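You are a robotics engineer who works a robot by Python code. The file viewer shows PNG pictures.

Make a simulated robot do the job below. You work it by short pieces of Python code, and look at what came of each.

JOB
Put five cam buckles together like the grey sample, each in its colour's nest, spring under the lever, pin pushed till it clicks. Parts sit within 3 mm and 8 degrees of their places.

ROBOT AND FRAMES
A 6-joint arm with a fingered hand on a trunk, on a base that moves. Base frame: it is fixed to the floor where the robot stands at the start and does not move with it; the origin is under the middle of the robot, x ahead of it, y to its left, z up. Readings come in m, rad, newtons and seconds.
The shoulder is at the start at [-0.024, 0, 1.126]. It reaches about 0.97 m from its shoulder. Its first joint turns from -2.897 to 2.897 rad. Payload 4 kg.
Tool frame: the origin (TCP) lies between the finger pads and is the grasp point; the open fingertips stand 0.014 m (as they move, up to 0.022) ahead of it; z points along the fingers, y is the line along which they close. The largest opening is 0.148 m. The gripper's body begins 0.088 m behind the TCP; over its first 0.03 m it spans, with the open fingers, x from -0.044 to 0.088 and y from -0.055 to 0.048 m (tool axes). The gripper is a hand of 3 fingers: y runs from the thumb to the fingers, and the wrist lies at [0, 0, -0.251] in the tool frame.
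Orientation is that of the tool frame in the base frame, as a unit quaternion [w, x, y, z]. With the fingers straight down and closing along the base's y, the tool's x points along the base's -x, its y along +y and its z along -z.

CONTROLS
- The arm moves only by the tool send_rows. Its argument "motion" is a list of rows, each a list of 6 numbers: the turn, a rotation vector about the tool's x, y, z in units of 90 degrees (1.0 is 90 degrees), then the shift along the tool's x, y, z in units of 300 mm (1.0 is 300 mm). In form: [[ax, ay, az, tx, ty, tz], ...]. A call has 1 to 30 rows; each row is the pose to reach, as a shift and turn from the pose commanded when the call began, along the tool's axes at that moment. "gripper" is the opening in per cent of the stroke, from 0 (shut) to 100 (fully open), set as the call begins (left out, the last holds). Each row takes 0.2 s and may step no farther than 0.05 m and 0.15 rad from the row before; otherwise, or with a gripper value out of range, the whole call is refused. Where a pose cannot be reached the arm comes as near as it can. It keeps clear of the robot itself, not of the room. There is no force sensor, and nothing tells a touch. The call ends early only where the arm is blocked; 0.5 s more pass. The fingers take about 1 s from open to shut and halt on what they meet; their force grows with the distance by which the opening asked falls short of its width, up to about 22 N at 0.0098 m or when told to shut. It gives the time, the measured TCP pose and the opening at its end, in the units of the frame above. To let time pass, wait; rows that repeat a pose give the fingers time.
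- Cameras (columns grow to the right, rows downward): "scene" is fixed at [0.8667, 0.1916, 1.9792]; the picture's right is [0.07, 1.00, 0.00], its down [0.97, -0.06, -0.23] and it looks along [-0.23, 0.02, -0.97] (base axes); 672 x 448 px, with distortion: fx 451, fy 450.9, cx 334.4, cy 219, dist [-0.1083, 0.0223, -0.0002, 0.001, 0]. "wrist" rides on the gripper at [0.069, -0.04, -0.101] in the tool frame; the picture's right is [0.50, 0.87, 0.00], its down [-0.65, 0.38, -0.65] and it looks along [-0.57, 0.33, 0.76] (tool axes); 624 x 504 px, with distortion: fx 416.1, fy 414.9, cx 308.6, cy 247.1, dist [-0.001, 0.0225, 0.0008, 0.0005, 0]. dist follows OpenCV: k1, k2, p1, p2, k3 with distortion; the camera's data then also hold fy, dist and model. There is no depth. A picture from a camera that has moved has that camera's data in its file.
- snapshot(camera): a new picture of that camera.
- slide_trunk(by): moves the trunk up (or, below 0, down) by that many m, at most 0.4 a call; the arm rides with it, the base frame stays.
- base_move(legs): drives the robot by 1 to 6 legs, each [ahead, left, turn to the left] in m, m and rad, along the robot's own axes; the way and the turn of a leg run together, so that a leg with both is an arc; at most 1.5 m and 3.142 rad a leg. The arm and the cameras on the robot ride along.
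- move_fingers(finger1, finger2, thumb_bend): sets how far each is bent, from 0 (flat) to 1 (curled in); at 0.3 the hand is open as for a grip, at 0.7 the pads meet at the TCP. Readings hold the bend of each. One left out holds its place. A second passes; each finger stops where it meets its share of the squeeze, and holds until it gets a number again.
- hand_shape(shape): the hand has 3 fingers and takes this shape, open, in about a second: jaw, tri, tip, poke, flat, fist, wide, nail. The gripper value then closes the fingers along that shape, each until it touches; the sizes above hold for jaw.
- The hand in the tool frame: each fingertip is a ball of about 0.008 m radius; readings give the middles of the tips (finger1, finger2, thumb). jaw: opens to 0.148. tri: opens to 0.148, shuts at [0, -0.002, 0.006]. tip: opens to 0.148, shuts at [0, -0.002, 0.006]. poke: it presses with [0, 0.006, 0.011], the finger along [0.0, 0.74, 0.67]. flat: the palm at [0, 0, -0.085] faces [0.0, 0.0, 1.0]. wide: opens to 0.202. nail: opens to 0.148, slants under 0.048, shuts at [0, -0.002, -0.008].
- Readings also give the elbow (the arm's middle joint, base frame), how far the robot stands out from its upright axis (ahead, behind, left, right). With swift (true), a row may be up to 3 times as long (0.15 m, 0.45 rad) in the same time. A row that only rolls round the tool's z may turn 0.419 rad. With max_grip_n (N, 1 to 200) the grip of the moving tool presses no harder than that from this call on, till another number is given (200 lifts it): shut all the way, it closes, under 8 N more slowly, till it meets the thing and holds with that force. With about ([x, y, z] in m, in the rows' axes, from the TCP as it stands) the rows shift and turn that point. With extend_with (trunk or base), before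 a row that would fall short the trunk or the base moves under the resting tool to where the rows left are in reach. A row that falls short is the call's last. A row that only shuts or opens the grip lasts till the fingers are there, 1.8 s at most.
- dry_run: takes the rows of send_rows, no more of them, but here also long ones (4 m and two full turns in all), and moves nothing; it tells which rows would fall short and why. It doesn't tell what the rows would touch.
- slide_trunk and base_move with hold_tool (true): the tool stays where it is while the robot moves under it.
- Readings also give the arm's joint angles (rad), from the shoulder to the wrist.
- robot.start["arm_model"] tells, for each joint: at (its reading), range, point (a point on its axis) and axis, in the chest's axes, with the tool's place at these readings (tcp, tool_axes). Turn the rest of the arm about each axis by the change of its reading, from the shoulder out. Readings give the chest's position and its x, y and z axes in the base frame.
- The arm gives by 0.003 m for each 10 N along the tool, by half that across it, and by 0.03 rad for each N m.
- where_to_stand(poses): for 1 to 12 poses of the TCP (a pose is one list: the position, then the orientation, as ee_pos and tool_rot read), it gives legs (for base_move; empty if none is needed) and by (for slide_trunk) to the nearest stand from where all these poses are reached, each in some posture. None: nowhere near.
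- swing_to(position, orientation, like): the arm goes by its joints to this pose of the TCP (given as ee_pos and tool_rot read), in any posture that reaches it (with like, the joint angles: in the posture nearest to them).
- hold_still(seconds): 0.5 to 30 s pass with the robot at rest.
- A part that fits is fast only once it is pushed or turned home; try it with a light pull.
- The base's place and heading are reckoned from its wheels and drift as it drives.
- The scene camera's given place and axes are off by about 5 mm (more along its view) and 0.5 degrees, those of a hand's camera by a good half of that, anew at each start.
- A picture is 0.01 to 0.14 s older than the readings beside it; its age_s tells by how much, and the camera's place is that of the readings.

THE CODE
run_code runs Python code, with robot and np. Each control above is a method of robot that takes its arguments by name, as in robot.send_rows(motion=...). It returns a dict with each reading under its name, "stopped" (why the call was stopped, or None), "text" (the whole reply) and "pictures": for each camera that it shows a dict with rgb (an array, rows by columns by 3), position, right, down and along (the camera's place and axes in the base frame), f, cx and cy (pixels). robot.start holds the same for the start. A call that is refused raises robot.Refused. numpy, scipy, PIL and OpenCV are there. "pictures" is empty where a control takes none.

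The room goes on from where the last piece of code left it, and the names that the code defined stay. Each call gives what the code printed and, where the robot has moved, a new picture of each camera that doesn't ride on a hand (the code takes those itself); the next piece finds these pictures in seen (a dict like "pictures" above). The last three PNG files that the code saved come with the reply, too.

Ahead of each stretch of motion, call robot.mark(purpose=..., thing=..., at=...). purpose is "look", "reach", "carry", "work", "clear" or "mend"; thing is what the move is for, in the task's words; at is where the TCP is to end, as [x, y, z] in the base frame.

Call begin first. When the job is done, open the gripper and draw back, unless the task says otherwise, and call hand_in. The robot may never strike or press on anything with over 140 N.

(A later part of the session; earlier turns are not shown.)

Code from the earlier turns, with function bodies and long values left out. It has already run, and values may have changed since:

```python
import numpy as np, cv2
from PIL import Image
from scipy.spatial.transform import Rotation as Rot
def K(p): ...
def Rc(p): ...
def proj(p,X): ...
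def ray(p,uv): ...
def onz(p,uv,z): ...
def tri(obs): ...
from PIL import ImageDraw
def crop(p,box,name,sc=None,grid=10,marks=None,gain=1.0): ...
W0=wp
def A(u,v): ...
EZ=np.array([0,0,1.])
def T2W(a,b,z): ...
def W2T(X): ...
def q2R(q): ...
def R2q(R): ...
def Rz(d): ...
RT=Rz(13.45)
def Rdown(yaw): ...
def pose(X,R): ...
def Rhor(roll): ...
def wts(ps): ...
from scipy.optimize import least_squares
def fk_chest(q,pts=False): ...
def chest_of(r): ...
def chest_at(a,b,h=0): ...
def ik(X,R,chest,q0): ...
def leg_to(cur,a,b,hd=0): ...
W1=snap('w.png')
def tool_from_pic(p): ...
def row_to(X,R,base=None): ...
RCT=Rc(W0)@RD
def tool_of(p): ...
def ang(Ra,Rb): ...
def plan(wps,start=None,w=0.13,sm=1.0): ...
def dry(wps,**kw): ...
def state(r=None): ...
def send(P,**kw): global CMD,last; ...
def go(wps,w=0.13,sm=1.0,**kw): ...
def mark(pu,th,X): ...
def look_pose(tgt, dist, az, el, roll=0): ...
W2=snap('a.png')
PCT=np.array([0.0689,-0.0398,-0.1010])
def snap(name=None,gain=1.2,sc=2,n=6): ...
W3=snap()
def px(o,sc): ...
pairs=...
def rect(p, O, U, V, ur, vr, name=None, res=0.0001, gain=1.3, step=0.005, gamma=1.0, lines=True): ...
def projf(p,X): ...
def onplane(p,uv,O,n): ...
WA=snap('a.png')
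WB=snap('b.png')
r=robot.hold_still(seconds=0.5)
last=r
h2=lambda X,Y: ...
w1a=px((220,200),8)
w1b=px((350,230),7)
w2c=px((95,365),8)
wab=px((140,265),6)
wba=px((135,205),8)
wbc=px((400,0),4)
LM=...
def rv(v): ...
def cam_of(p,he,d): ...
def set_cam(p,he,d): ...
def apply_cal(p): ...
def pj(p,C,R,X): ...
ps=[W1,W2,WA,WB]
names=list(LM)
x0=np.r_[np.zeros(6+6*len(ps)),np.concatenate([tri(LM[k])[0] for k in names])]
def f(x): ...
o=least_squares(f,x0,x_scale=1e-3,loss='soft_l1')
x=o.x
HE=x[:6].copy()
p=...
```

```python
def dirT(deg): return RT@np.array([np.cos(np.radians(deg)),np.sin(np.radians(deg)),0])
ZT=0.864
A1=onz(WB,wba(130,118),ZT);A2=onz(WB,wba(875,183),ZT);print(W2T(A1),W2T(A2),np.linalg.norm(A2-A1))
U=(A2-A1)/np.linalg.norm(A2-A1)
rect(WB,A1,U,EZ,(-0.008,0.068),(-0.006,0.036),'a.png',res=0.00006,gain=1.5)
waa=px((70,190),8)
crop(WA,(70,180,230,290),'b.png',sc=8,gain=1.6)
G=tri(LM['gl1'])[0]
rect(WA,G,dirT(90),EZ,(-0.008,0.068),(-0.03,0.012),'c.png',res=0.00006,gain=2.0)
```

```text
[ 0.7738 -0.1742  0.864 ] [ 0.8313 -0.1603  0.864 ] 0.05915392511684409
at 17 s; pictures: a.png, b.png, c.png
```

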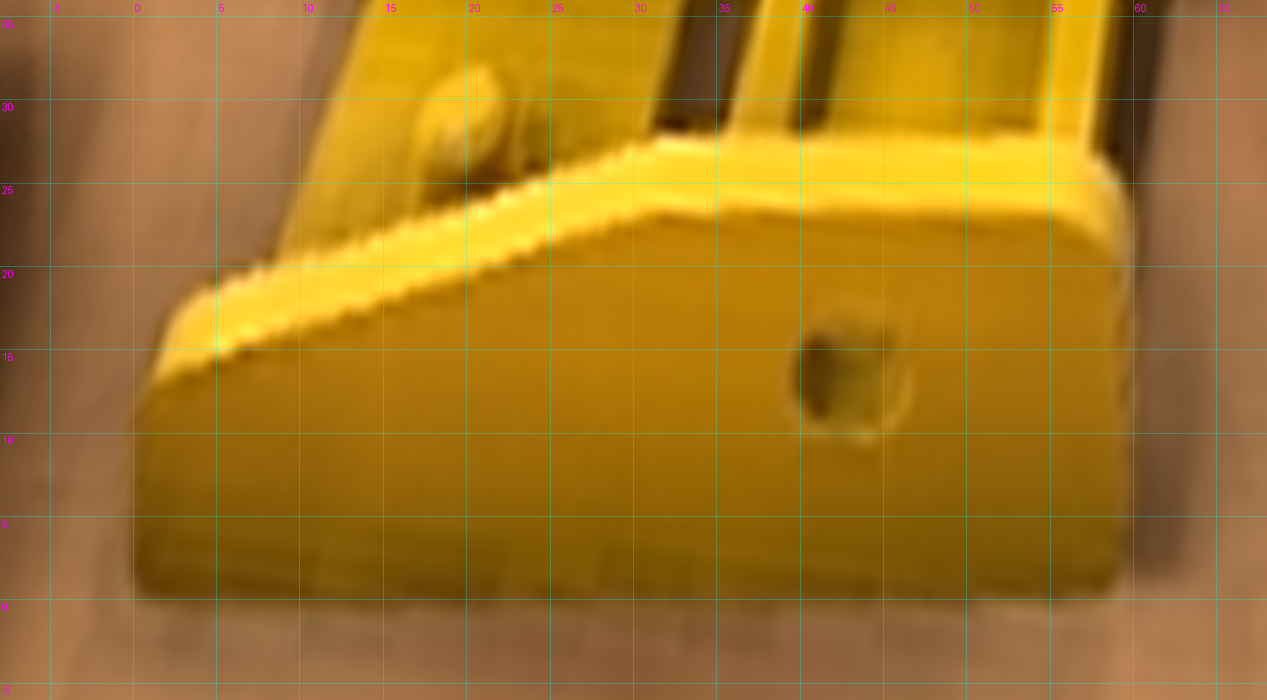

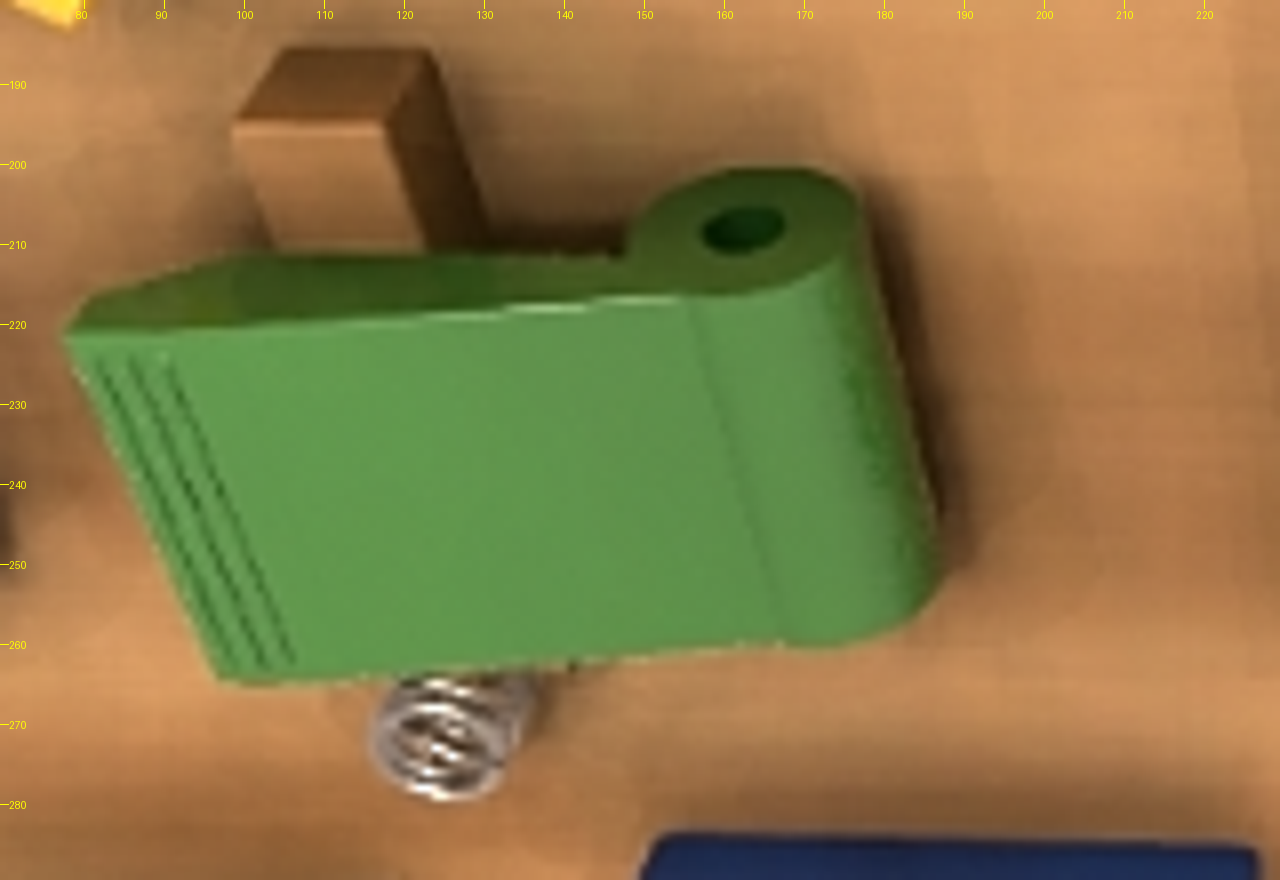

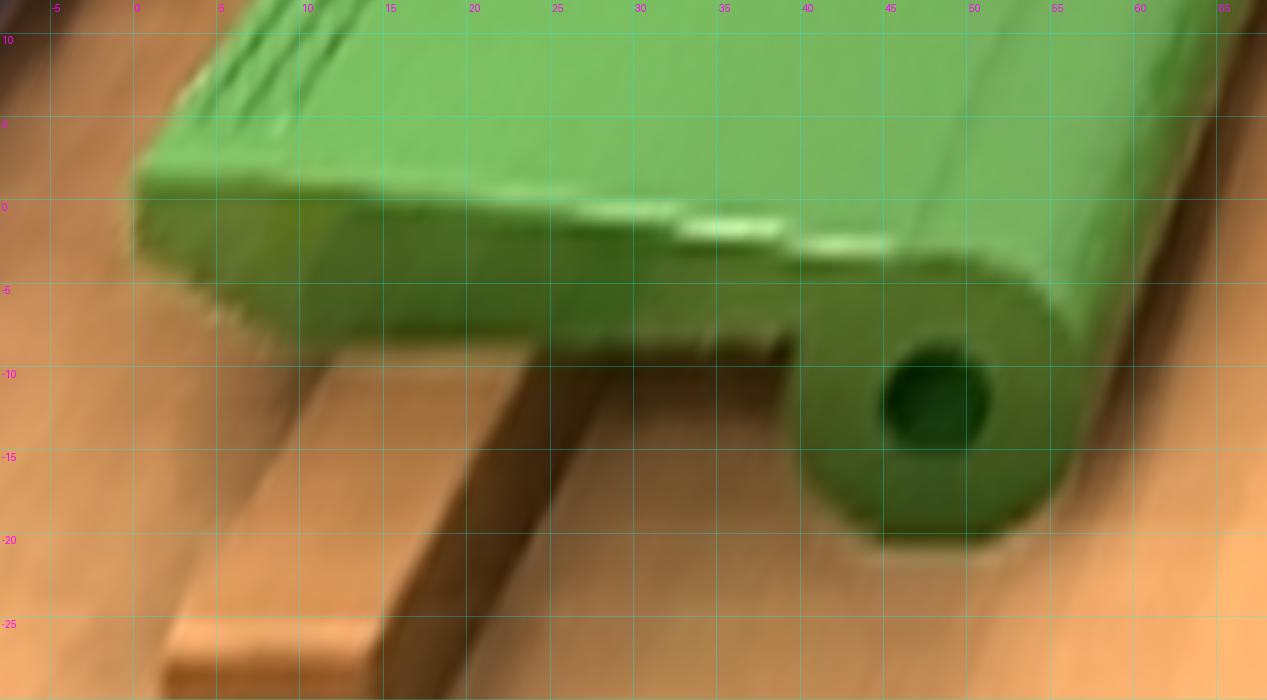

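```python
src=r'''
import numpy as np, cv2
from scipy.ndimage import map_coordinates, gaussian_filter
from scipy.spatial import Delaunay
MM=1e-3
def prism_tris(poly,y0,y1):
    poly=np.array(poly,float);n=len(poly);T=[]
    a=np.c_[poly[:,0],np.full(n,y0),poly[:,1]];b=a.copy();b[:,1]=y1
    for i in range(n):
        j=(i+1)%n;T+=[[a[i],a[j],b[j]],[a[i],b[j],b[i]]]
    for i in range(1,n-1): T+=[[a[0],a[i],a[i+1]],[b[0],b[i],b[i+1]]]
    return T
def box_tris(x0,x1,y0,y1,z0,z1): return prism_tris([(x0,z0),(x1,z0),(x1,z1),(x0,z1)],y0,y1)
def box_edges(x0,x1,y0,y1,z0,z1,m=0.6,bottom=True,vert=True):
    E=[]
    for z in ([z0,z1] if bottom else [z1]):
        for y in (y0,y1): E.append([(x0+m,y,z),(x1-m,y,z)])
        for x in (x0,x1): E.append([(x,y0+m,z),(x,y1-m,z)])
    if vert:
        for x in (x0,x1):
            for y in (y0,y1): E.append([(x,y,z0+m),(x,y,z1-m)])
    return E
def circ(c,u,v,r,n=16,a0=0,a1=360):
    t=np.radians(np.linspace(a0,a1,n+1));k=1/np.cos((t[1]-t[0])/2)**0.67
    P=np.array(c)+r*k*(np.cos(t)[:,None]*np.array(u)+np.sin(t)[:,None]*np.array(v))
    return list(np.stack([P[:-1],P[1:]],1))
def cyl_sil(c0,c1,r,C):
    c0=np.array(c0,float);c1=np.array(c1,float);ax=(c1-c0)/np.linalg.norm(c1-c0)
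    d=C-c0;d=d-ax*(d@ax);D=np.linalg.norm(d);d/=D;e=np.cross(ax,d);cs=min(r/D,.99);sn=np.sqrt(1-cs*cs)
    return [[c0+r*(cs*d+s*sn*e),c1+r*(cs*d+s*sn*e)] for s in (1,-1)]
def cyl_tris(c0,c1,r,n=10):
    c0=np.array(c0,float);c1=np.array(c1,float);ax=(c1-c0)/np.linalg.norm(c1-c0)
    u=np.cross(ax,[0.31,0.53,0.79]);u/=np.linalg.norm(u);v=np.cross(ax,u);t=np.linspace(0,2*np.pi,n+1)
    o=r*(np.cos(t)[:,None]*u+np.sin(t)[:,None]*v);T=[]
    for i in range(n): T+=[[c0+o[i],c0+o[i+1],c1+o[i+1]],[c0+o[i],c1+o[i+1],c1+o[i]],[c0,c0+o[i],c0+o[i+1]],[c1,c1+o[i],c1+o[i+1]]]
    return T
X_,Y_,Z_=np.eye(3)
def frame_geo(V,c,C,tris=False):
    # origin: middle of the underside; x tail->hinge; mm
    w=V['w'+c];L=V['fL'];H=V['fH'];t=V['ft'];h0=V['fh0'];x1=V['fx1'];o=-L/2;E=[];T=[]
    sl=(H-h0)/x1
    for y in (-w/2,-w/2+t,w/2-t,w/2):
        outer=abs(abs(y)-w/2)<1e-9
        E+=[[(o+3,y,h0+3*sl),(o+x1-2,y,H-2*sl)],[(o+x1+2,y,H),(-o-4.5,y,H)],[(o,y,1.5),(o,y,h0-2)],[(-o,y,1.5),(-o,y,H-4.5)]]
        if outer: E.append([(o+1.5,y,0),(-o-1.5,y,0)])
        E+=circ((o+V['fhx'],y,V['fhz']),X_,Z_,V['fhr'] if outer else V['fhr2'],12)
    yi=w/2-t
    for x in (V['fp0'],V['fp1']): E.append([(o+x,-yi+1,V['fpz']),(o+x,yi-1,V['fpz'])])
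    for s in (-1,1): E.append([(o+V['fp0']+1,s*yi,V['fpz']),(o+V['fp1']-1,s*yi,V['fpz'])])
    rx=[V['fhx']+s*V[k] for s in (-1,1) for k in ('fr0','fr1')]
    for x in rx: E.append([(o+x,-yi+1,V['frz']),(o+x,yi-1,V['frz'])])
    E+=cyl_sil((o+V['fpx'],0,V['fpz']+.7),(o+V['fpx'],0,V['fpt']-1.5),V['fpr'],C)
    if tris:
        pr=[(o,0),(-o,0),(-o,H-3),(-o-3,H),(o+x1,H),(o,h0)]
        T=prism_tris(pr,-w/2,-w/2+t)+prism_tris(pr,w/2-t,w/2)+box_tris(o+V['fp0'],o+V['fp1'],-yi,yi,0,V['fpz'])
        T+=box_tris(o+rx[1],o+rx[0],-yi,yi,0,V['frz'])+box_tris(o+rx[2],o+rx[3],-yi,yi,0,V['frz'])+box_tris(o+rx[0],o+rx[2],-yi,yi,0,4)
        T+=cyl_tris((o+V['fpx'],0,0),(o+V['fpx'],0,V['fpt']),V['fpr']*.9,6)
    return E,T
def lever_geo(V,c,C,tris=False):
    # origin: middle of the bore; x tail->hinge
    w=V['w'+c]-2*V['ft']-V['lgap'];R=V['lR'];L=V['lL'];E=[];T=[]
    t1,t0,u,k=V['lt1'],V['lt0'],V['lu'],V['lk']
    for y in (-w/2,w/2):
        E+=[[(-L+1,y,t1-(t1-V['lt2'])/L),(-4,y,V['lt2']+4*(t1-V['lt2'])/L)],[(-L,y,t0+.7),(-L,y,t1-.7)],[(-L+.7,y,t0-.4),(-k-.7,y,u+.4)],[(-k+1,y,u),(-R-1,y,u)]]
        E+=circ((0,y,0),X_,Z_,R,14,-185,80)+circ((0,y,0),X_,Z_,V['lbr'],10)
    for x,z in ((-L,t1),(-L,t0)): E.append([(x,-w/2+1,z),(x,w/2-1,z)])
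    E+=cyl_sil((0,-w/2+1,0),(0,w/2-1,0),R,C)
    if tris: T=prism_tris([(0,u),(0,V['lt2']),(-L,t1),(-L,t0),(-k,u)],-w/2,w/2)+cyl_tris((0,-w/2,0),(0,w/2,0),R*.99,14)
    return E,T
COL=['b','y','k','r','g']
def nest_boxes(V,c):
    # strip frame: x along the strip (b), y = -a ... origin: top near right corner
    x=V['nx'+c];hl=V['nL']/2;w=V['w'+c]+V['ngap'];y0=V['ny'];h=V['nh']
    return [(x-hl-V['nt'],x+hl+V['nt'],-y0,-y0+V['ntn'],0,h),(x-hl-V['nt'],x+hl+V['nt'],-y0-w-V['ntf'],-y0-w,0,h),
            (x-hl-V['nt'],x-hl,-y0-w,-y0,0,h),(x+hl,x+hl+V['nt'],-y0-w,-y0,0,h),
            (x+V['nb0'],x+V['nb1'],-y0-w-V['ntf'],-y0-w-V['nbo'],h,V['nbh'])]
def strip_geo(V,c,C,tris=False):
    B=(0,V['sL'],-V['sW'],0,-V['sH'],0)
    E=box_edges(*B,m=3,bottom=False,vert=False);T=box_tris(*B) if tris else []
    for c in COL:
        bs=nest_boxes(V,c)
        for i,b in enumerate(bs):
            x0,x1,y0,y1,z0,z1=b;m=1.5 if i>1 else 5.5
            if i<2: E+=[[(x0+m,y,z),(x1-m,y,z)] for y in (y0,y1) for z in (z0,z1)]
            elif i<4: E+=[[(x,y0+m,z),(x,y1-m,z)] for x in (x0,x1) for z in (z0,z1)]
            else: E+=box_edges(*b,m=1,bottom=False)
            if tris: T+=box_tris(*b)
        x=V['nx'+c];E+=[[(x-V['lbw']+1,0,z),(x+V['lbw']-1,0,z)] for z in (V['lb0'],V['lb1'])]+[[(xx,0,V['lb0']+1),(xx,0,V['lb1']-1)] for xx in (x-V['lbw'],x+V['lbw'])]
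    return E,T
def tray_geo(V,c,C,tris=False):
    B=[(0,V['tL'],-V['tW'],0,-V['tH'],0),(V['rx0'],V['rx1'],-V['ry1'],-V['ry0'],0,V['rH'])]
    for i in range(5):
        x=V['bx']+i*V['bp'];B.append((x-V['bw'],x+V['bw'],-V['by1'],-V['by0'],0,V['bH']))
    E=[];T=[]
    for i,b in enumerate(B):
        E+=box_edges(*b,m=1.5,bottom=i>0,vert=i>0)
        if tris: T+=box_tris(*b)
    return E,T
def spring_geo(V,c,C,tris=False):
    # origin: middle of the underside
    r=V['sr'];h=V['sh'];E=cyl_sil((0,0,1),(0,0,h-.6),r,C)
    az=np.degrees(np.arctan2(C[1],C[0]))
    E+=circ((0,0,h-.5),X_,Y_,r,8,az+100,az+260)+circ((0,0,.6),X_,Y_,r,8,az-80,az+80)
    return E,(cyl_tris((0,0,0),(0,0,h),r*.85,8) if tris else [])
def pin_geo(V,c,C,tris=False):
    # origin: middle of the head's top; z from the tip to the head
    r=V['phr'];h=V['phh'];L=V['w'+c]+V['pL'];az=np.degrees(np.arctan2(C[1],C[0]))
    E=cyl_sil((0,0,-1.2),(0,0,-h+1.2),r,C)+cyl_sil((0,0,-h-1),(0,0,-h-L+5),V['pr'],C)
    E+=circ((0,0,-.3),X_,Y_,r-.3,16)+circ((0,0,-h+.3),X_,Y_,r-.3,8,az-80,az+80)
    return E,(cyl_tris((0,0,0),(0,0,-h),r*.95,10)+cyl_tris((0,0,-h),(0,0,-h-L),V['pr']*.9,6) if tris else [])
GEO={'F':frame_geo,'L':lever_geo,'N':strip_geo,'T':tray_geo,'S':spring_geo,'P':pin_geo}
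def occluded(P,C,T,eps=0.0005):
    if len(T)==0: return np.zeros(len(P),bool)
    D=C-P;dist=np.linalg.norm(D,axis=1);D=D/dist[:,None];O=P+D*eps
    e1=T[:,1]-T[:,0];e2=T[:,2]-T[:,0];n=np.cross(e1,e2);out=np.zeros(len(P),bool)
    for i in range(0,len(P),400):
        o=O[i:i+400,None]-T[None,:,0];d=D[i:i+400]
        det=-(d@n.T);det[np.abs(det)<1e-16]=1e-16
        q=np.cross(o,d[:,None]);u=(q*e2).sum(-1)/det;v=-(q*e1).sum(-1)/det;t=(o*n).sum(-1)/det
        out[i:i+400]=((u>=0)&(v>=0)&(u+v<=1)&(t>0)&(t<dist[i:i+400,None])).any(1)
    return out
'''
open('geo.py','w').write(src);exec(src)
V=dict(fL=58.5,fH=23,ft=4,fh0=13,fx1=30.5,fhx=42.5,fhz=13.2,fhr=3.5,fhr2=3.2,fp0=2,fp1=22,fpz=4,fr0=9.3,fr1=12.8,frz=9,fpx=12,fpt=10,fpr=2.3,
 wb=50,wy=37,wk=57,wr=32,wg=45,ws=45,lgap=1.2,lR=9,lL=48,lt1=13.5,lt0=8.5,lt2=9,lu=3.2,lk=38,lbr=3.2,
 nL=60,ngap=2,ny=4,nh=3,nt=4,ntn=3,ntf=5.5,nb0=4.5,nb1=21,nbo=0.6,nbh=20,nxb=49,nxy=133,nxk=217,nxr=301,nxg=385,sL=520,sW=100,sH=30,lbw=31,lb0=-23,lb1=-9,
 tL=443,tW=283,tH=6,rx0=30,rx1=420,ry0=12,ry1=38,rH=20,bx=35,bp=84.5,bw=6,by0=112,by1=170,bH=12,
 sr=4.7,sh=12,phr=6,phh=10,pr=2.5,pL=0)
# poses: table frame, mm and degrees: a,b,z,yaw,pitch,roll
def setpose(n,a,b,z,yaw,pi=0,ro=0):
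    for k,v in zip('abzypr',(a,b,z,yaw,pi,ro)): V[n+'.'+k]=float(v)
def getpose(n,V_=None): V_=V_ or V; return np.array([V_[n+'.'+k] for k in 'abzypr'])
def pose_RT(n,V_):
    a,b,z,y,p_,r_=getpose(n,V_)
    if n+'.on' in V_: z+=V_[V_[n+'.on']+'.z']
    return np.array([a,b,z])*MM,Rot.from_euler('ZYX',[y,p_,r_],degrees=True).as_matrix()
def obj_world(n,V_,p=None):
    t,R=pose_RT(n,V_)
    if n+'.held' in V_:   # pose is in the nominal tool frame
        d=p['dcur'];Rt=p['R']@rv(d[3:]);return p['X']+d[:3]+Rt@t,Rt@R
    return RT@t,RT@R
def obj_edges(n,V_,C,p=None,tris=False):
    t,R=obj_world(n,V_,p);E,T=GEO[n[0]](V_,n[1] if len(n)>1 else '',R.T@(C-t)/MM,tris)
    E=np.array(E,float)*MM@R.T+t
    return (E,(np.array(T,float).reshape(-1,3,3)*MM@R.T+t)) if tris else E
def samples(p,objs,occ=None,step=2.5):
    C=p['position'];R=Rc(p);p['dcur']=p['d'];G={n:obj_edges(n,V,C,p,True) for n in set(objs)|set(occ or [])}
    T=np.concatenate([g[1] for g in G.values()]);out={}
    for n in objs:
        E=G[n][0];zc=(E-C)@R[2];idx=[];ts=[]
        for i,e in enumerate(E):
            if zc[i].max()<0.03: continue
            m=int(np.clip(np.linalg.norm(np.cross(e[1]-e[0],(e.mean(0)-C)/np.linalg.norm(e.mean(0)-C)))/max(zc[i].mean(),.1)*p['f']/step,0.6,70)+.5)
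            idx+=[i]*m;ts+=list((np.arange(m)+.5)/m)
        idx=np.array(idx,int);ts=np.array(ts)
        if not len(idx): continue
        P=E[idx,0]*(1-ts[:,None])+E[idx,1]*ts[:,None];Xc=(P-C)@R.T
        ok=(Xc[:,2]>0.03)&(np.abs(Xc[:,:2]/Xc[:,2:]).max(1)<0.85)
        uv=pj(p,C,R,P);Hh,Ww=p['rgb'].shape[:2]
        ok&=(uv[:,0]>4)&(uv[:,0]<Ww-5)&(uv[:,1]>4)&(uv[:,1]<Hh-5)
        if 'mask' in p: ok[ok]&=~p['mask'][uv[ok,1].round().astype(int),uv[ok,0].round().astype(int)]
        ok[ok]&=~occluded(P[ok],C,T)
        if ok.sum()==0: continue
        idx,ts,P,uv=idx[ok],ts[ok],P[ok],uv[ok]
        d=pj(p,C,R,P+(E[idx,1]-E[idx,0])*0.01)-uv;d/=np.linalg.norm(d,axis=1)[:,None]+1e-12
        out[n]=dict(idx=idx,ts=ts,uv=uv,n=np.c_[-d[:,1],d[:,0]])
    return out
def overlay(p,objs,name,box=None,gain=1.3,occ=None,gamma=1.0,size=1300):
    Sm=samples(p,objs,occ,step=1.5)
    if box is None:
        uv=np.concatenate([q['uv'] for q in Sm.values()]);box=np.r_[np.maximum(uv.min(0)-12,0),np.minimum(uv.max(0)+12,p['rgb'].shape[1::-1])]
    x0,y0,x1,y1=[int(v) for v in box];sc=max(1,int(size/max(x1-x0,y1-y0)))
    crop(255*(np.clip(p['rgb'],0,255)/255.)**gamma,(x0,y0,x1,y1),name,sc=sc,gain=gain,grid=10 if sc>3 else 20);I=Image.open(name);d=ImageDraw.Draw(I)
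    for q in Sm.values():
        for u,v in (q['uv']-[x0,y0]+.5)*sc:
            if sc>3: d.rectangle([u-1,v-1,u,v],fill=(0,255,255))
            else: d.point([u,v],fill=(0,255,255))
    I.save(name)
setpose('N',573.6,-147.7,889.2,90);setpose('T',722,-242,866,88.9)
for n,v in dict(Fy=(806.5,-185,13.5),Fr=(927,-181,-17),Fk=(965,-95,-80),Fb=(950,-13,90),Fg=(941,84,-98)).items():
    setpose(n,v[0],v[1],0,v[2]);V[n+'.on']='T'
for n,v in dict(Lg=(864,-13,9,90,0),Lb=(863,-97,9,88,0),Lk=(868,155,9,94,0),Ly=(812,-64,9,-46,-12),Lr=(921,167,9,183,-12)).items():
    setpose(n,*v);V[n+'.on']='T'
for n,v in dict(S1=(865.1,-199.7),S2=(905.9,-121.7),S3=(900.3,-51.9),S4=(811.2,41.4),S5=(975.4,-151.7)).items():
    setpose(n,*v,0,0);V[n+'.on']='T'
for n,v in dict(Pk=(746,-180,933),Pg=(747.5,-96.1,921.6),Py=(748.2,-11.5,912.5),Pb=(750,72.5,925.7),Pr=(750.6,157.3,905.2)).items(): setpose(n,*v,0)
TRAYP=['Fy','Fr','Fk','Fb','Fg','Lg','Lb','Lk','Ly','Lr','S1','S2','S3','S4','S5','Pk','Pg','Py','Pb','Pr']
overlay(WA,TRAYP+['T'],'a.png',(0,0,624,380));overlay(WB,TRAYP+['T'],'b.png',(0,0,624,380));overlay(W2,TRAYP+['T','N'],'c.png',(0,0,624,504))
```

```text
at 17 s; pictures: a.png, b.png, c.png
```

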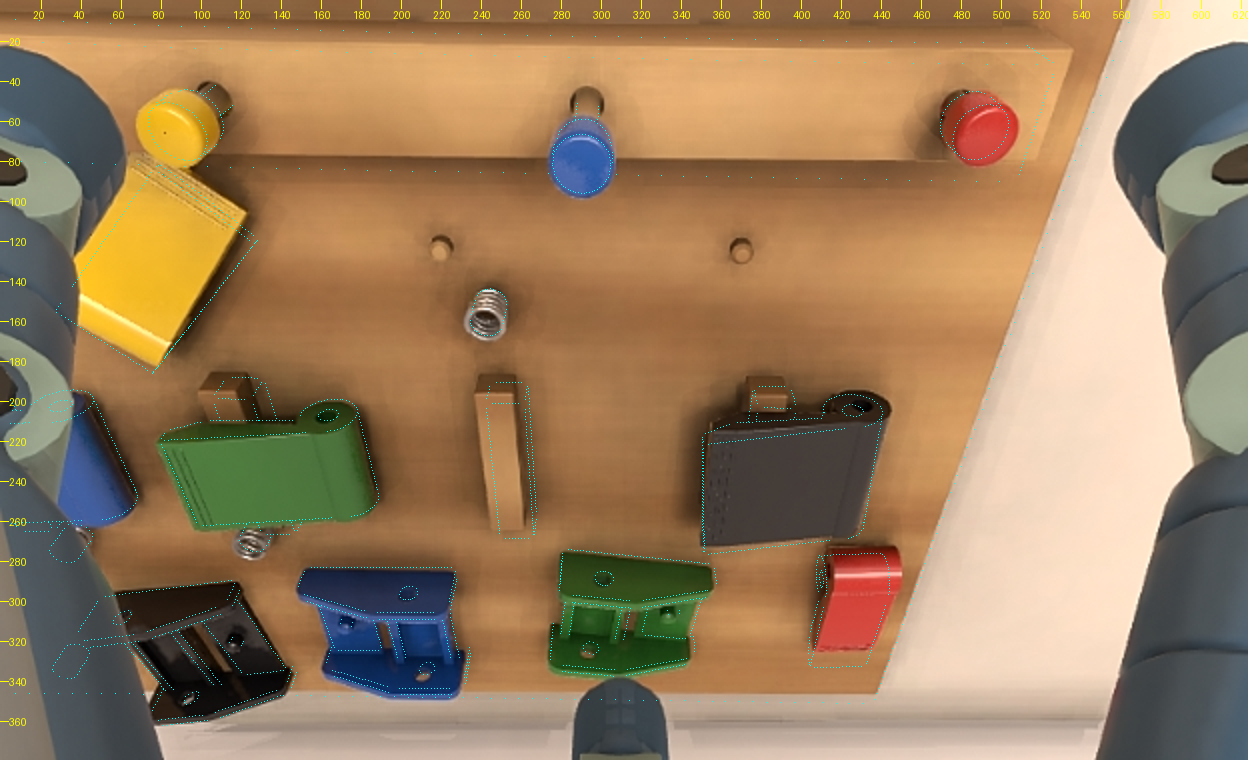

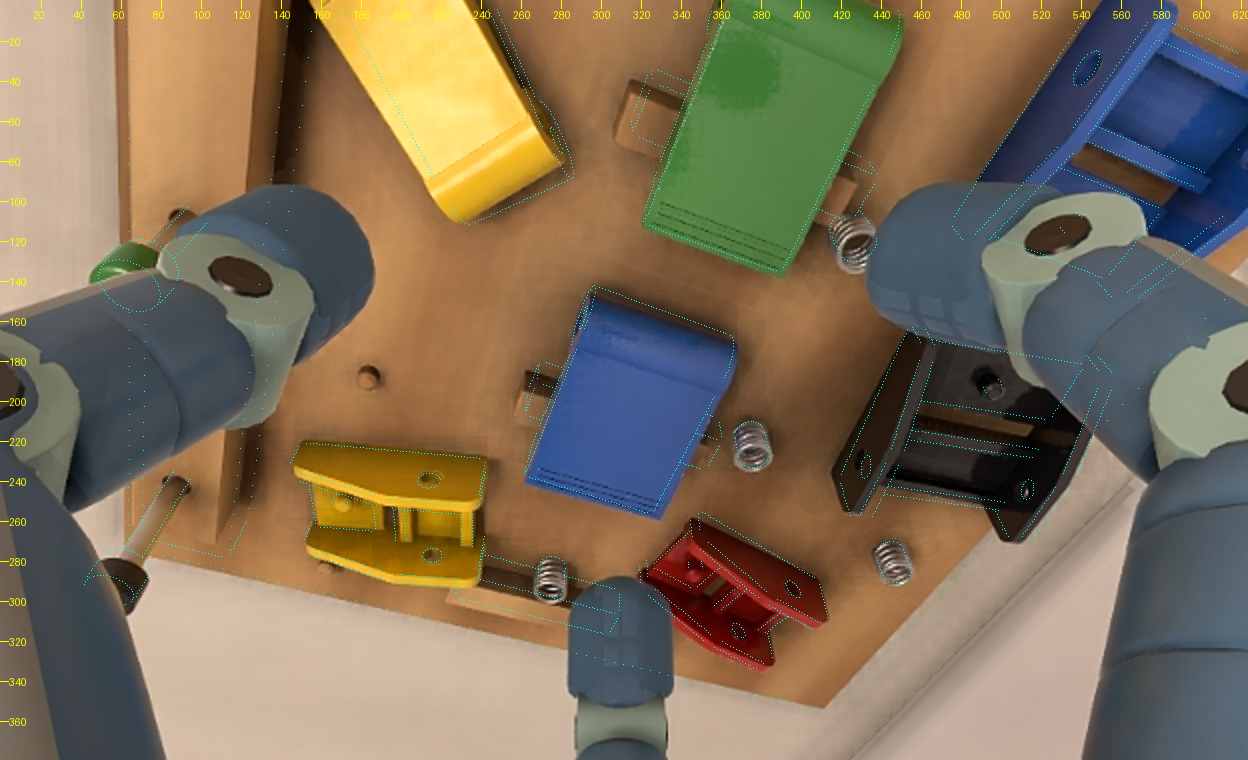

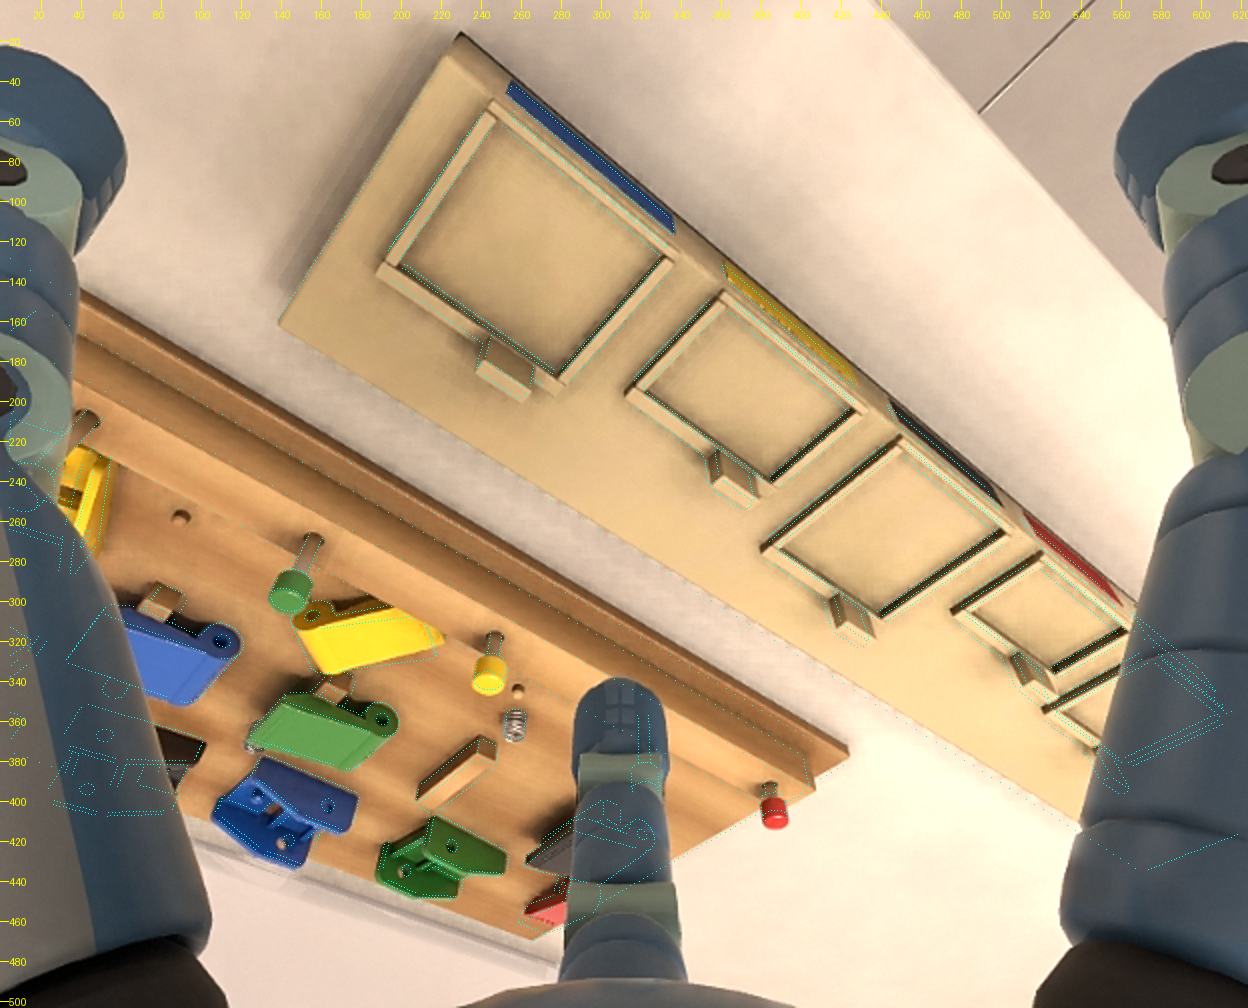

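```python
from scipy.ndimage import binary_fill_holes
def fmask(p):
    im=cv2.GaussianBlur(p['rgb'].astype(np.float32),(0,0),1.5)+1;R_,G_,B_=im[...,0],im[...,1],im[...,2]
    m=((G_>R_*1.03)&(B_/G_>0.78)&(B_/G_<1.5)).astype(np.uint8)
    k=lambda n:cv2.getStructuringElement(cv2.MORPH_ELLIPSE,(n,n))
    m=cv2.morphologyEx(m,cv2.MORPH_OPEN,k(9))
    m[470:,:115]=1;m[470:,510:]=1;m[488:]=1
    poly=np.array([[0,245],[30,260],[75,400],[90,470],[0,500]]);cv2.fillPoly(m,[poly],1)
    m=cv2.morphologyEx(m,cv2.MORPH_CLOSE,k(9))
    n,lab,st,_=cv2.connectedComponentsWithStats(m);m=np.isin(lab,[i for i in range(1,n) if st[i,4]>2500]).astype(np.uint8)
    n,lab,st,_=cv2.connectedComponentsWithStats(1-m);m|=np.isin(lab,[i for i in range(1,n) if st[i,4]<900]).astype(np.uint8)
    p['mask']=cv2.dilate(m,k(9))>0
class TD(dict):
    def __init__(s,d): super().__init__(d);s.used=set()
    def __getitem__(s,k): s.used.add(k);return dict.__getitem__(s,k)
def find_edges(p,S,rad,sig=None):
    if 'g' not in p: p['g']=gaussian_filter(np.sqrt(np.clip(p['rgb'],0,255)/255.),(0.5,0.5,0))
    o=np.arange(-rad-1,rad+1.01,0.25);n=S['n'];t=np.c_[n[:,1],-n[:,0]];acc=0
    for dt in (-1,0,1):
        q=S['uv'][:,None]+o[None,:,None]*n[:,None]+dt*t[:,None]
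        acc=acc+cv2.remap(p['g'].astype(np.float32),q[...,0].astype(np.float32),q[...,1].astype(np.float32),cv2.INTER_CUBIC)/3
    g=np.linalg.norm(acc[:,4:]-acc[:,:-4],axis=2);oo=o[2:-2]
    pk=np.zeros_like(g,bool);pk[:,1:-1]=(g[:,1:-1]>=g[:,:-2])&(g[:,1:-1]>g[:,2:])
    sc=np.where(pk,np.minimum(g,0.12)*np.exp(-oo**2/(2*(sig or rad*0.6)**2)),0);i=np.clip(sc.argmax(1),1,len(oo)-2);ar=np.arange(len(i))
    a,b,c=g[ar,i-1],g[ar,i],g[ar,i+1];den=a-2*b+c;off=oo[i]+0.25*np.clip(0.5*(a-c)/np.where(np.abs(den)<1e-9,-1e-9,den),-1,1)
    S['tgt']=S['uv']+off[:,None]*n;S['w']=np.clip((b-0.012)/0.06,0,1)*(sc.max(1)>0);S['off']=off
DS=np.r_[[MM]*3,[MM]*3]
def sync(p):
    global HE
    HE=np.array([V['he.%d'%i] for i in range(6)])*MM
    set_cam(p,HE,np.array([V['d%d.%d'%(p['id'],i)] for i in range(6)])*MM)
def reg(p):
    for i in range(6): V.setdefault('d%d.%d'%(p['id'],i),float(p['d'][i]/MM))
    if 'mask' not in p: fmask(p)
def resid(p,n,S,V_,E=None):
    he=np.array([V_['he.%d'%i] for i in range(6)])*MM;d=np.array([V_['d%d.%d'%(p['id'],i)] for i in range(6)])*MM
    C,R=cam_of(p,he,d);p['dcur']=d
    if E is None or n+'.held' in V_: E=obj_edges(n,V_,C,p)
    P=E[S['idx'],0]*(1-S['ts'][:,None])+E[S['idx'],1]*S['ts'][:,None]
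    return ((pj(p,C,R,P)-S['tgt'])*S['n']).sum(1),E
def fit(views,free,rads=(4,3,2,1.5,1.5),sig=1.0,verbose=True,show=None):
    # views: [(pic,objs[,occluders])]; free: {key:(mean or None,sigma)}
    keys=list(free);ki={k:i for i,k in enumerate(keys)}
    for v in views: reg(v[0])
    mu=np.array([V[k] if free[k][0] is None else free[k][0] for k in keys]);sg=np.array([free[k][1] for k in keys])
    for rad in rads:
        H=np.diag(1/sg**2);g=(np.array([V[k] for k in keys])-mu)/sg**2;st={}
        for v in views:
            p=v[0];sync(p);Sm=samples(p,v[1],v[2] if len(v)>2 else None)
            for n,S in Sm.items():
                find_edges(p,S,rad);td=TD(V);r0,E0=resid(p,n,S,td);ks=[k for k in td.used if k in ki]
                w=S['w']/(1+(r0/(0.35*rad))**2)/sig**2;st[p['id'],n]=(len(r0),float(np.mean((np.abs(r0)<0.7)&(S['w']>0.2))),float(np.sqrt((w*r0**2).sum()/(w.sum()+1e-9))))
                if not ks: continue
                J=np.zeros((len(r0),len(ks)))
                for j,k in enumerate(ks):
                    o_=V[k];V[k]=o_+0.02;J[:,j]=(resid(p,n,S,V,E0 if (k[:3]=='he.' or k[0]=='d') else None)[0]-r0)/0.02;V[k]=o_
                ii=[ki[k] for k in ks];H[np.ix_(ii,ii)]+=J.T@(J*w[:,None]);g[ii]+=J.T@(w*r0)
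        dx=-np.linalg.solve(H,g)
        for k,d in zip(keys,dx): V[k]=float(V[k]+d)
    for v in views: sync(v[0])
    sd=dict(zip(keys,np.sqrt(np.diag(np.linalg.inv(H)))))
    if verbose:
        print(' '.join('%d:%s n%d in%.2f r%.2f;'%(*k,*v) for k,v in st.items()))
        objs=sorted({k.split('.')[0] for k in keys if '.' in k})
        for o_ in objs: print(o_,' '.join('%s=%.2f(%.2f)'%(k.split('.')[1],V[k],sd[k]) for k in keys if k.startswith(o_+'.')))
        sh=[k for k in keys if '.' not in k]
        if sh: print(' '.join('%s=%.2f(%.2f)'%(k,V[k],sd[k]) for k in sh))
    return sd
def fp(n,ks='aby',s=3): return {n+'.'+k:(None,s) for k in ks}
def fd(p,s=0.8,sr=2.5): return {'d%d.%d'%(p['id'],i):(0,s if i<3 else sr) for i in range(6)}
def fs(ks,s=1.5): return {k:(None,s) for k in ks.split()}
for i in range(6): V['he.%d'%i]=HE[i]/MM
FHE={'he.%d'%i:(0,3 if i<3 else 5) for i in range(6)}
for p in (W1,W2,W3,WA,WB): reg(p)
V.update(bx=32.5,by0=111,by1=169,ry0=10,ry1=35,rx1=424,rx0=32)
V['Ly.b']-=1;V['Ly.a']-=2;V['Ly.y']=-42;V['Lr.a']-=3;V['Lr.b']+=1;V['Pk.a']=745;V['Pk.b']=-181;V['Pk.z']=936
import time;t0=time.time()
free={}
for n in TRAYP: free.update(fp(n,{'F':'aby','L':'abyp','S':'ab','P':'abz'}[n[0]]))
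free.update(fp('T','aby'));free.update(fp('N','aby'));free.update(fs('wb wy wk wr wg tL tW rx0 rx1 ry0 ry1 rH bx by0 by1 phr nxb nxy nxk nxr nxg sW sL'))
ALL=TRAYP+['T','N']
views=[(p,ALL) for p in (W1,W2,WA,WB)]+[(W3,['N'])]
free.update(fd(W3))
fit(views,free,rads=(6,5,4,3,3,2));print(time.time()-t0)
```

```text
0:Fy n162 in0.35 r0.80; 0:Fr n130 in0.58 r0.64; 0:Fk n125 in0.66 r0.54; 0:Fb n126 in0.76 r0.39; 0:Fg n118 in0.76 r0.43; 0:Lg n84 in0.70 r0.45; 0:Lb n89 in0.88 r0.32; 0:Lk n82 in0.85 r0.32; 0:Ly n71 in0.63 r0.55; 0:Lr n61 in0.98 r0.25; 0:S1 n17 in0.71 r0.47; 0:S2 n13 in0.69 r0.58; 0:S3 n18 in0.72 r0.45; 0:S4 n20 in0.80 r0.47; 0:S5 n20 in0.60 r0.53; 0:Pk n42 in0.69 r0.48; 0:Pg n36 in0.83 r0.31; 0:Py n32 in0.91 r0.39; 0:Pb n39 in0.87 r0.32; 0:Pr n24 in0.83 r0.30; 0:T n615 in0.81 r0.41; 0:N n879 in0.67 r0.51; 1:Fy n74 in0.28 r0.82; 1:Fk n44 in0.39 r0.79; 1:Fb n170 in0.41 r0.69; 1:Fg n149 in0.82 r0.44; 1:Lg n108 in0.81 r0.41; 1:Lb n78 in0.58 r0.58; 1:Lk n30 in0.97 r0.26; 1:Ly n87 in0.56 r0.57; 1:Lr n32 in0.78 r0.46; 1:S3 n11 in0.55 r0.54; 1:S4 n22 in0.73 r0.55; 1:Pk n19 in0.26 r0.80; 1:Pg n45 in0.64 r0.52; 1:Py n38 in0.79 r0.44; 1:Pr n29 in0.86 r0.34; 1:T n434 in0.62 r0.56; 1:N n1850 in0.60 r0.56; 4:Fk n235 in0.41 r0.68; 4:Fb n243 in0.45 r0.67; 4:Fg n241 in0.79 r0.38; 4:Lg n152 in0.74 r0.48; 4:Lb n35 in0.17 r0.88; 4:Lk n178 in0.75 r0.44; 4:Ly n151 in0.55 r0.57; 4:Lr n92 in0.85 r0.34; 4:S2 n7 in0.14 r0.86; 4:S3 n14 in0.79 r0.35; 4:S4 n24 in0.71 r0.52; 4:Py n60 in0.75 r0.42; 4:Pb n63 in0.75 r0.46; 4:Pr n54 in0.74 r0.45; 4:T n424 in0.79 r0.39; 5:Fy n267 in0.73 r0.45; 5:Fr n217 in0.89 r0.37; 5:Fk n299 in0.64 r0.50; 5:Fb n228 in0.49 r0.55; 5:Lg n153 in0.52 r0.63; 5:Lb n176 in0.57 r0.54; 5:Ly n136 in0.88 r0.38; 5:S1 n24 in0.62 r0.52; 5:S2 n24 in0.75 r0.44; 5:S3 n14 in0.50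 r0.52; 5:S5 n24 in0.79 r0.41; 5:Pk n60 in0.45 r0.65; 5:Pg n50 in0.32 r0.73; 5:T n324 in0.52 r0.65; 3:N n883 in0.31 r0.76;
Fb a=951.82(0.06) b=-13.56(0.06) y=88.75(0.16)
Fg a=942.88(0.09) b=82.85(0.09) y=-98.36(0.21)
Fk a=964.08(0.06) b=-95.14(0.07) y=-83.60(0.15)
Fr a=926.99(0.12) b=-182.89(0.09) y=-12.73(0.22)
Fy a=806.99(0.08) b=-183.99(0.07) y=13.07(0.19)
Lb a=863.95(0.09) b=-98.39(0.10) y=89.06(0.21) p=2.07(0.28)
Lg a=864.97(0.08) b=-13.21(0.10) y=89.24(0.19) p=1.76(0.23)
Lk a=866.68(0.13) b=155.05(0.11) y=89.73(0.27) p=0.77(0.26)
Lr a=917.06(0.25) b=169.61(0.14) y=182.61(0.34) p=-18.00(0.36)
Ly a=809.48(0.08) b=-63.24(0.07) y=-40.71(0.15) p=-11.56(0.24)
N a=573.27(0.05) b=-148.36(0.07) y=90.48(0.02)
Pb a=749.32(0.16) b=72.54(0.08) z=927.95(0.41)
Pg a=746.97(0.13) b=-96.43(0.12) z=923.40(0.19)
Pk a=746.29(0.12) b=-180.48(0.18) z=936.02(0.21)
Pr a=750.30(0.16) b=157.44(0.21) z=908.38(0.40)
Py a=748.07(0.10) b=-12.04(0.11) z=915.02(0.20)
S1 a=866.37(0.24) b=-200.46(0.33)
S2 a=907.17(0.22) b=-122.03(0.24)
S3 a=901.26(0.27) b=-51.61(0.20)
S4 a=811.53(0.21) b=41.79(0.18)
S5 a=975.91(0.28) b=-150.56(0.28)
T a=721.52(0.13) b=-242.95(0.16) y=89.36(0.02)
d3 0=-1.62(0.16) 1=-0.58(0.19) 2=0.18(0.24) 3=-2.89(1.83) 4=2.12(1.64) 5=1.87(1.23)
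wb=51.82(0.06) wy=37.65(0.06) wk=57.81(0.08) wr=32.63(0.09) wg=45.92(0.07) tL=441.84(0.18) tW=280.64(0.20) rx0=36.26(0.42) rx1=422.04(0.21) ry0=12.02(0.12) ry1=35.71(0.13) rH=23.19(0.12) bx=31.62(0.16) by0=110.96(0.14) by1=168.63(0.19) phr=6.61(0.03) nxb=49.46(0.08) nxy=133.89(0.10) nxk=216.85(0.13) nxr=301.45(0.16) nxg=386.58(0.17) sW=100.11(0.14) sL=523.10(0.52)
39.9801926612854
at 17 s; pictures: none, as the robot has not moved
```

```python
def resid(p,n,S,V_,E=None):
    he=np.array([V_['he.%d'%i] for i in range(6)])*MM;d=np.array([V_['d%d.%d'%(p['id'],i)] for i in range(6)])*MM
    C,R=cam_of(p,he,d);p['dcur']=d;t,Ro=obj_world(n,V_,p)
    if E is None:
        E=np.array(GEO[n[0]](V_,n[1] if len(n)>1 else '',Ro.T@(C-t)/MM,False)[0],float)*MM
        E=E[S['idx'],0]*(1-S['ts'][:,None])+E[S['idx'],1]*S['ts'][:,None]
    return ((pj(p,C,R,E@Ro.T+t)-S['tgt'])*S['n']).sum(1),E
import inspect
def fit(views,free,rads=(4,3,2,1.5,1.5),sig=1.0,verbose=True,stats=True):
    keys=list(free);ki={k:i for i,k in enumerate(keys)}
    for v in views: reg(v[0])
    mu=np.array([V[k] if free[k][0] is None else free[k][0] for k in keys]);sg=np.array([free[k][1] for k in keys])
    for rad in rads:
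        H=np.diag(1/sg**2);g=(np.array([V[k] for k in keys])-mu)/sg**2;st={}
        for v in views:
            p=v[0];sync(p);Sm=samples(p,v[1],v[2] if len(v)>2 else None)
            for n,S in Sm.items():
                find_edges(p,S,rad);td=TD(V);r0,E0=resid(p,n,S,td);ks=[k for k in td.used if k in ki]
                w=S['w']/(1+(r0/(0.35*rad))**2)/sig**2;st[p['id'],n]=(len(r0),float(np.mean((np.abs(r0)<0.7)&(S['w']>0.2))),float(np.sqrt((w*r0**2).sum()/(w.sum()+1e-9))))
                if not ks: continue
                J=np.zeros((len(r0),len(ks)))
                for j,k in enumerate(ks):
                    o_=V[k];V[k]=o_+0.02;J[:,j]=(resid(p,n,S,V,E0 if '.' in k else None)[0]-r0)/0.02;V[k]=o_
                ii=[ki[k] for k in ks];H[np.ix_(ii,ii)]+=J.T@(J*w[:,None]);g[ii]+=J.T@(w*r0)
        dx=-np.linalg.solve(H,g)
        for k,d in zip(keys,dx): V[k]=float(V[k]+d)
    for v in views: sync(v[0])
    sd=dict(zip(keys,np.sqrt(np.diag(np.linalg.inv(H)))))
    if verbose:
        if stats: print(' '.join('%d:%s n%d in%.2f r%.2f;'%(*k,*v) for k,v in st.items()))
        objs=sorted({k.split('.')[0] for k in keys if '.' in k})
        for o_ in objs: print(o_,' '.join('%s=%.2f(%.2f)'%(k.split('.')[1],V[k],sd[k]) for k in keys if k.startswith(o_+'.')))
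        sh=[k for k in keys if '.' not in k]
        if sh: print(' '.join('%s=%.2f(%.2f)'%(k,V[k],sd[k]) for k in sh))
    return sd
def occluded(P,C,T,eps=0.0005):
    if len(T)==0 or len(P)==0: return np.zeros(len(P),bool)
    D=C-P;dist=np.linalg.norm(D,axis=1);D=D/dist[:,None];O=P+D*eps-C;T=T-C
    e1=T[:,1]-T[:,0];e2=T[:,2]-T[:,0];n=np.cross(e1,e2)
    # rays all meet in the camera (origin)
    det=-(D@n.T);det[np.abs(det)<1e-16]=1e-16
    u=(D@np.cross(e2,-T[:,0]).T)/det;v=-(D@np.cross(e1,-T[:,0]).T)/det
    t=(O@n.T-(T[:,0]*n).sum(1))/det
    return ((u>=0)&(v>=0)&(u+v<=1)&(t>0)&(t<dist[:,None])).any(1)
SHAPE='fL fH ft fh0 fx1 fhx fhz fhr fhr2 fp0 fp1 fpz fr0 fr1 frz fpx fpr lgap lR lL lt1 lt0 lt2 lu lk lbr nL ngap ny nh nt ntn ntf nb0 nb1 nbo nbh lbw lb0 lb1 tH bp bw bH sr sh phh pr wb wy wk wr wg tL tW rx0 rx1 ry0 ry1 rH bx by0 by1 phr nxb nxy nxk nxr nxg sW sL'
free.update(fs(SHAPE,1.0));free.update(FHE);free.update(fp('T','abzy'));free.update(fp('N','abzy'))
for p in (W1,W2,WA,WB): free.update(fd(p))
for n in ('Lg','Lb','Lk','Ly','Lr'): free.update(fp(n,'z',1))
for n in ('Pg','Pb','Pk','Py','Pr'): free.update(fp(n,'pr',2))
t0=time.time();fit(views,free,rads=(3,3,2.5,2,2,1.5,1.5));print(time.time()-t0)
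```

```text
0:Fy n162 in0.83 r0.29; 0:Fr n129 in0.91 r0.20; 0:Fk n125 in0.86 r0.29; 0:Fb n126 in0.84 r0.27; 0:Fg n117 in0.86 r0.25; 0:Lg n81 in0.89 r0.30; 0:Lb n89 in0.90 r0.28; 0:Lk n82 in0.95 r0.25; 0:Ly n69 in0.91 r0.28; 0:Lr n61 in0.98 r0.18; 0:S1 n16 in0.94 r0.37; 0:S2 n14 in0.57 r0.42; 0:S3 n17 in0.82 r0.32; 0:S4 n20 in0.75 r0.43; 0:S5 n20 in0.85 r0.34; 0:Pk n40 in0.90 r0.29; 0:Pg n36 in0.81 r0.31; 0:Py n32 in0.88 r0.33; 0:Pb n40 in0.90 r0.28; 0:Pr n24 in0.92 r0.28; 0:T n611 in0.93 r0.17; 0:N n868 in0.84 r0.27; 1:Fy n74 in0.85 r0.23; 1:Fk n43 in0.63 r0.23; 1:Fb n173 in0.94 r0.21; 1:Fg n151 in0.87 r0.25; 1:Lg n104 in0.69 r0.37; 1:Lb n79 in0.94 r0.22; 1:Lk n29 in0.97 r0.22; 1:Ly n81 in0.95 r0.22; 1:Lr n36 in0.89 r0.29; 1:S3 n10 in0.80 r0.38; 1:S4 n22 in0.73 r0.38; 1:Pk n19 in0.58 r0.30; 1:Pg n46 in0.93 r0.28; 1:Py n38 in0.92 r0.29; 1:Pr n29 in0.90 r0.29; 1:T n429 in0.94 r0.18; 1:N n1852 in0.95 r0.20; 4:Fk n233 in0.93 r0.22; 4:Fb n241 in0.95 r0.23; 4:Fg n240 in0.96 r0.22; 4:Lg n148 in0.92 r0.28; 4:Lb n34 in0.88 r0.45; 4:Lk n179 in0.78 r0.37; 4:Ly n147 in0.71 r0.35; 4:Lr n92 in0.97 r0.27; 4:S2 n6 in0.83 r0.42; 4:S3 n14 in0.86 r0.31; 4:S4 n22 in0.73 r0.41; 4:Py n61 in0.87 r0.28; 4:Pb n67 in0.94 r0.22; 4:Pr n54 in0.83 r0.29; 4:T n419 in0.91 r0.21; 5:Fy n268 in0.96 r0.23; 5:Fr n216 in0.96 r0.21; 5:Fk n296 in0.98 r0.21; 5:Fb n226 in0.96 r0.19; 5:Lg n153 in0.73 r0.35; 5:Lb n174 in0.87 r0.30; 5:Ly n137 in0.99 r0.21; 5:S1 n24 in0.75 r0.45; 5:S2 n24 in0.71 r0.40; 5:S3 n15 in0.53 r0.63; 5:S5 n24 in0.92 r0.34; 5:Pk n57 in0.93 r0.22; 5:Pg n49 in0.55 r0.39; 5:T n323 in0.83 r0.26; 3:N n888 in0.81 r0.24;
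Fb a=951.28(0.48) b=-14.21(0.54) y=87.80(0.16)
Fg a=942.32(0.53) b=82.58(0.56) y=-98.51(0.23)
Fk a=963.58(0.47) b=-94.69(0.55) y=-83.94(0.17)
Fr a=926.86(0.49) b=-182.47(0.52) y=-12.71(0.24)
Fy a=807.24(0.45) b=-182.37(0.44) y=12.95(0.19)
Lb a=863.88(0.43) b=-98.34(0.47) y=89.13(0.22) p=1.08(0.66) z=8.62(0.19)
Lg a=865.12(0.45) b=-13.41(0.48) y=89.48(0.25) p=0.65(0.65) z=8.36(0.22)
Lk a=866.52(0.62) b=154.36(0.56) y=89.68(0.31) p=-0.00(0.64) z=9.54(0.34)
Lr a=916.75(0.73) b=169.33(0.62) y=182.35(0.36) p=-17.67(0.68) z=9.28(0.42)
Ly a=809.48(0.42) b=-62.68(0.44) y=-40.19(0.18) p=-16.47(0.65) z=8.86(0.18)
N a=572.90(0.49) b=-148.51(0.49) y=90.34(0.09) z=889.62(1.06)
Pb a=748.96(0.51) b=72.56(0.47) z=928.42(1.09) p=-1.08(0.78) r=-0.17(0.39)
Pg a=747.40(0.44) b=-96.38(0.44) z=922.12(1.03) p=0.00(0.65) r=0.16(0.69)
Pk a=746.05(0.47) b=-180.68(0.49) z=934.29(1.04) p=0.08(0.37) r=-0.28(0.51)
Pr a=750.06(0.59) b=156.52(0.58) z=909.61(1.09) p=-0.38(1.07) r=-0.30(1.24)
Py a=748.13(0.44) b=-11.73(0.45) z=914.19(1.04) p=-0.15(0.65) r=-0.06(0.79)
S1 a=866.48(0.53) b=-200.64(0.58)
S2 a=907.12(0.50) b=-121.36(0.54)
S3 a=900.70(0.54) b=-51.17(0.53)
S4 a=811.34(0.51) b=42.10(0.49)
S5 a=975.84(0.58) b=-150.41(0.62)
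T a=720.65(0.50) b=-242.01(0.45) y=89.27(0.09) z=866.64(1.03)
d0 0=0.25(0.60) 1=-0.55(0.47) 2=0.60(0.49) 3=1.89(1.28) 4=-0.30(1.26) 5=1.06(1.17)
d1 0=-0.05(0.44) 1=-0.33(0.44) 2=0.77(0.39) 3=0.17(1.26) 4=0.95(1.22) 5=-2.37(1.17)
d3 0=-0.26(0.62) 1=0.71(0.58) 2=-0.57(0.43) 3=-0.21(1.82) 4=-1.10(1.68) 5=-0.89(1.41)
d4 0=0.11(0.41) 1=0.09(0.42) 2=-0.39(0.42) 3=-1.90(1.32) 4=-0.73(1.29) 5=0.99(1.20)
d5 0=0.29(0.61) 1=-0.01(0.60) 2=-0.32(0.42) 3=-1.18(1.38) 4=0.44(1.38) 5=1.65(1.20)
he 0=-1.83(0.54) 1=1.63(0.54) 2=1.27(1.08) 3=5.43(1.21) 4=-1.13(1.52) 5=-3.12(1.56)
wb=52.10(0.12) wy=37.97(0.11) wk=58.08(0.12) wr=32.94(0.11) wg=46.16(0.12) tL=440.69(0.45) tW=280.82(0.36) rx0=35.68(0.43) rx1=421.16(0.44) ry0=12.68(0.13) ry1=36.63(0.15) rH=21.81(0.14) bx=31.17(0.18) by0=111.32(0.18) by1=169.24(0.27) phr=6.61(0.04) nxb=49.07(0.09) nxy=133.39(0.17) nxk=217.78(0.24) nxr=302.18(0.32) nxg=386.45(0.40) sW=99.71(0.18) sL=522.56(0.61) fL=58.01(0.15) fH=23.12(0.09) ft=4.02(0.06) fh0=13.01(0.16) fx1=30.05(0.36) fhx=42.10(0.13) fhz=13.06(0.13) fhr=3.13(0.10) fhr2=3.42(0.11) fp0=2.00(0.15) fp1=23.94(0.14) fpz=3.32(0.12) fr0=8.08(0.05) fr1=12.04(0.05) frz=7.98(0.13) fpx=12.16(0.23) fpr=2.42(0.18) lgap=1.02(0.11) lR=8.94(0.08) lL=47.39(0.19) lt1=13.47(0.46) lt0=8.36(0.47) lt2=8.24(0.17) lu=3.08(0.27) lk=38.35(0.74) lbr=2.90(0.13) nL=59.52(0.09) ngap=1.95(0.12) ny=3.03(0.08) nh=4.05(0.06) nt=3.70(0.04) ntn=2.21(0.06) ntf=5.70(0.09) nb0=4.27(0.13) nb1=21.77(0.15) nbo=0.13(0.13) nbh=20.10(0.19) lbw=31.38(0.15) lb0=-24.09(0.24) lb1=-7.73(0.20) tH=6.00(1.00) bp=84.48(0.10) bw=5.81(0.05) bH=11.28(0.13) sr=4.61(0.10) sh=11.52(0.28) phh=9.97(0.19) pr=2.99(0.07)
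25.349903106689453
at 17 s; pictures: none, as the robot has not moved
```

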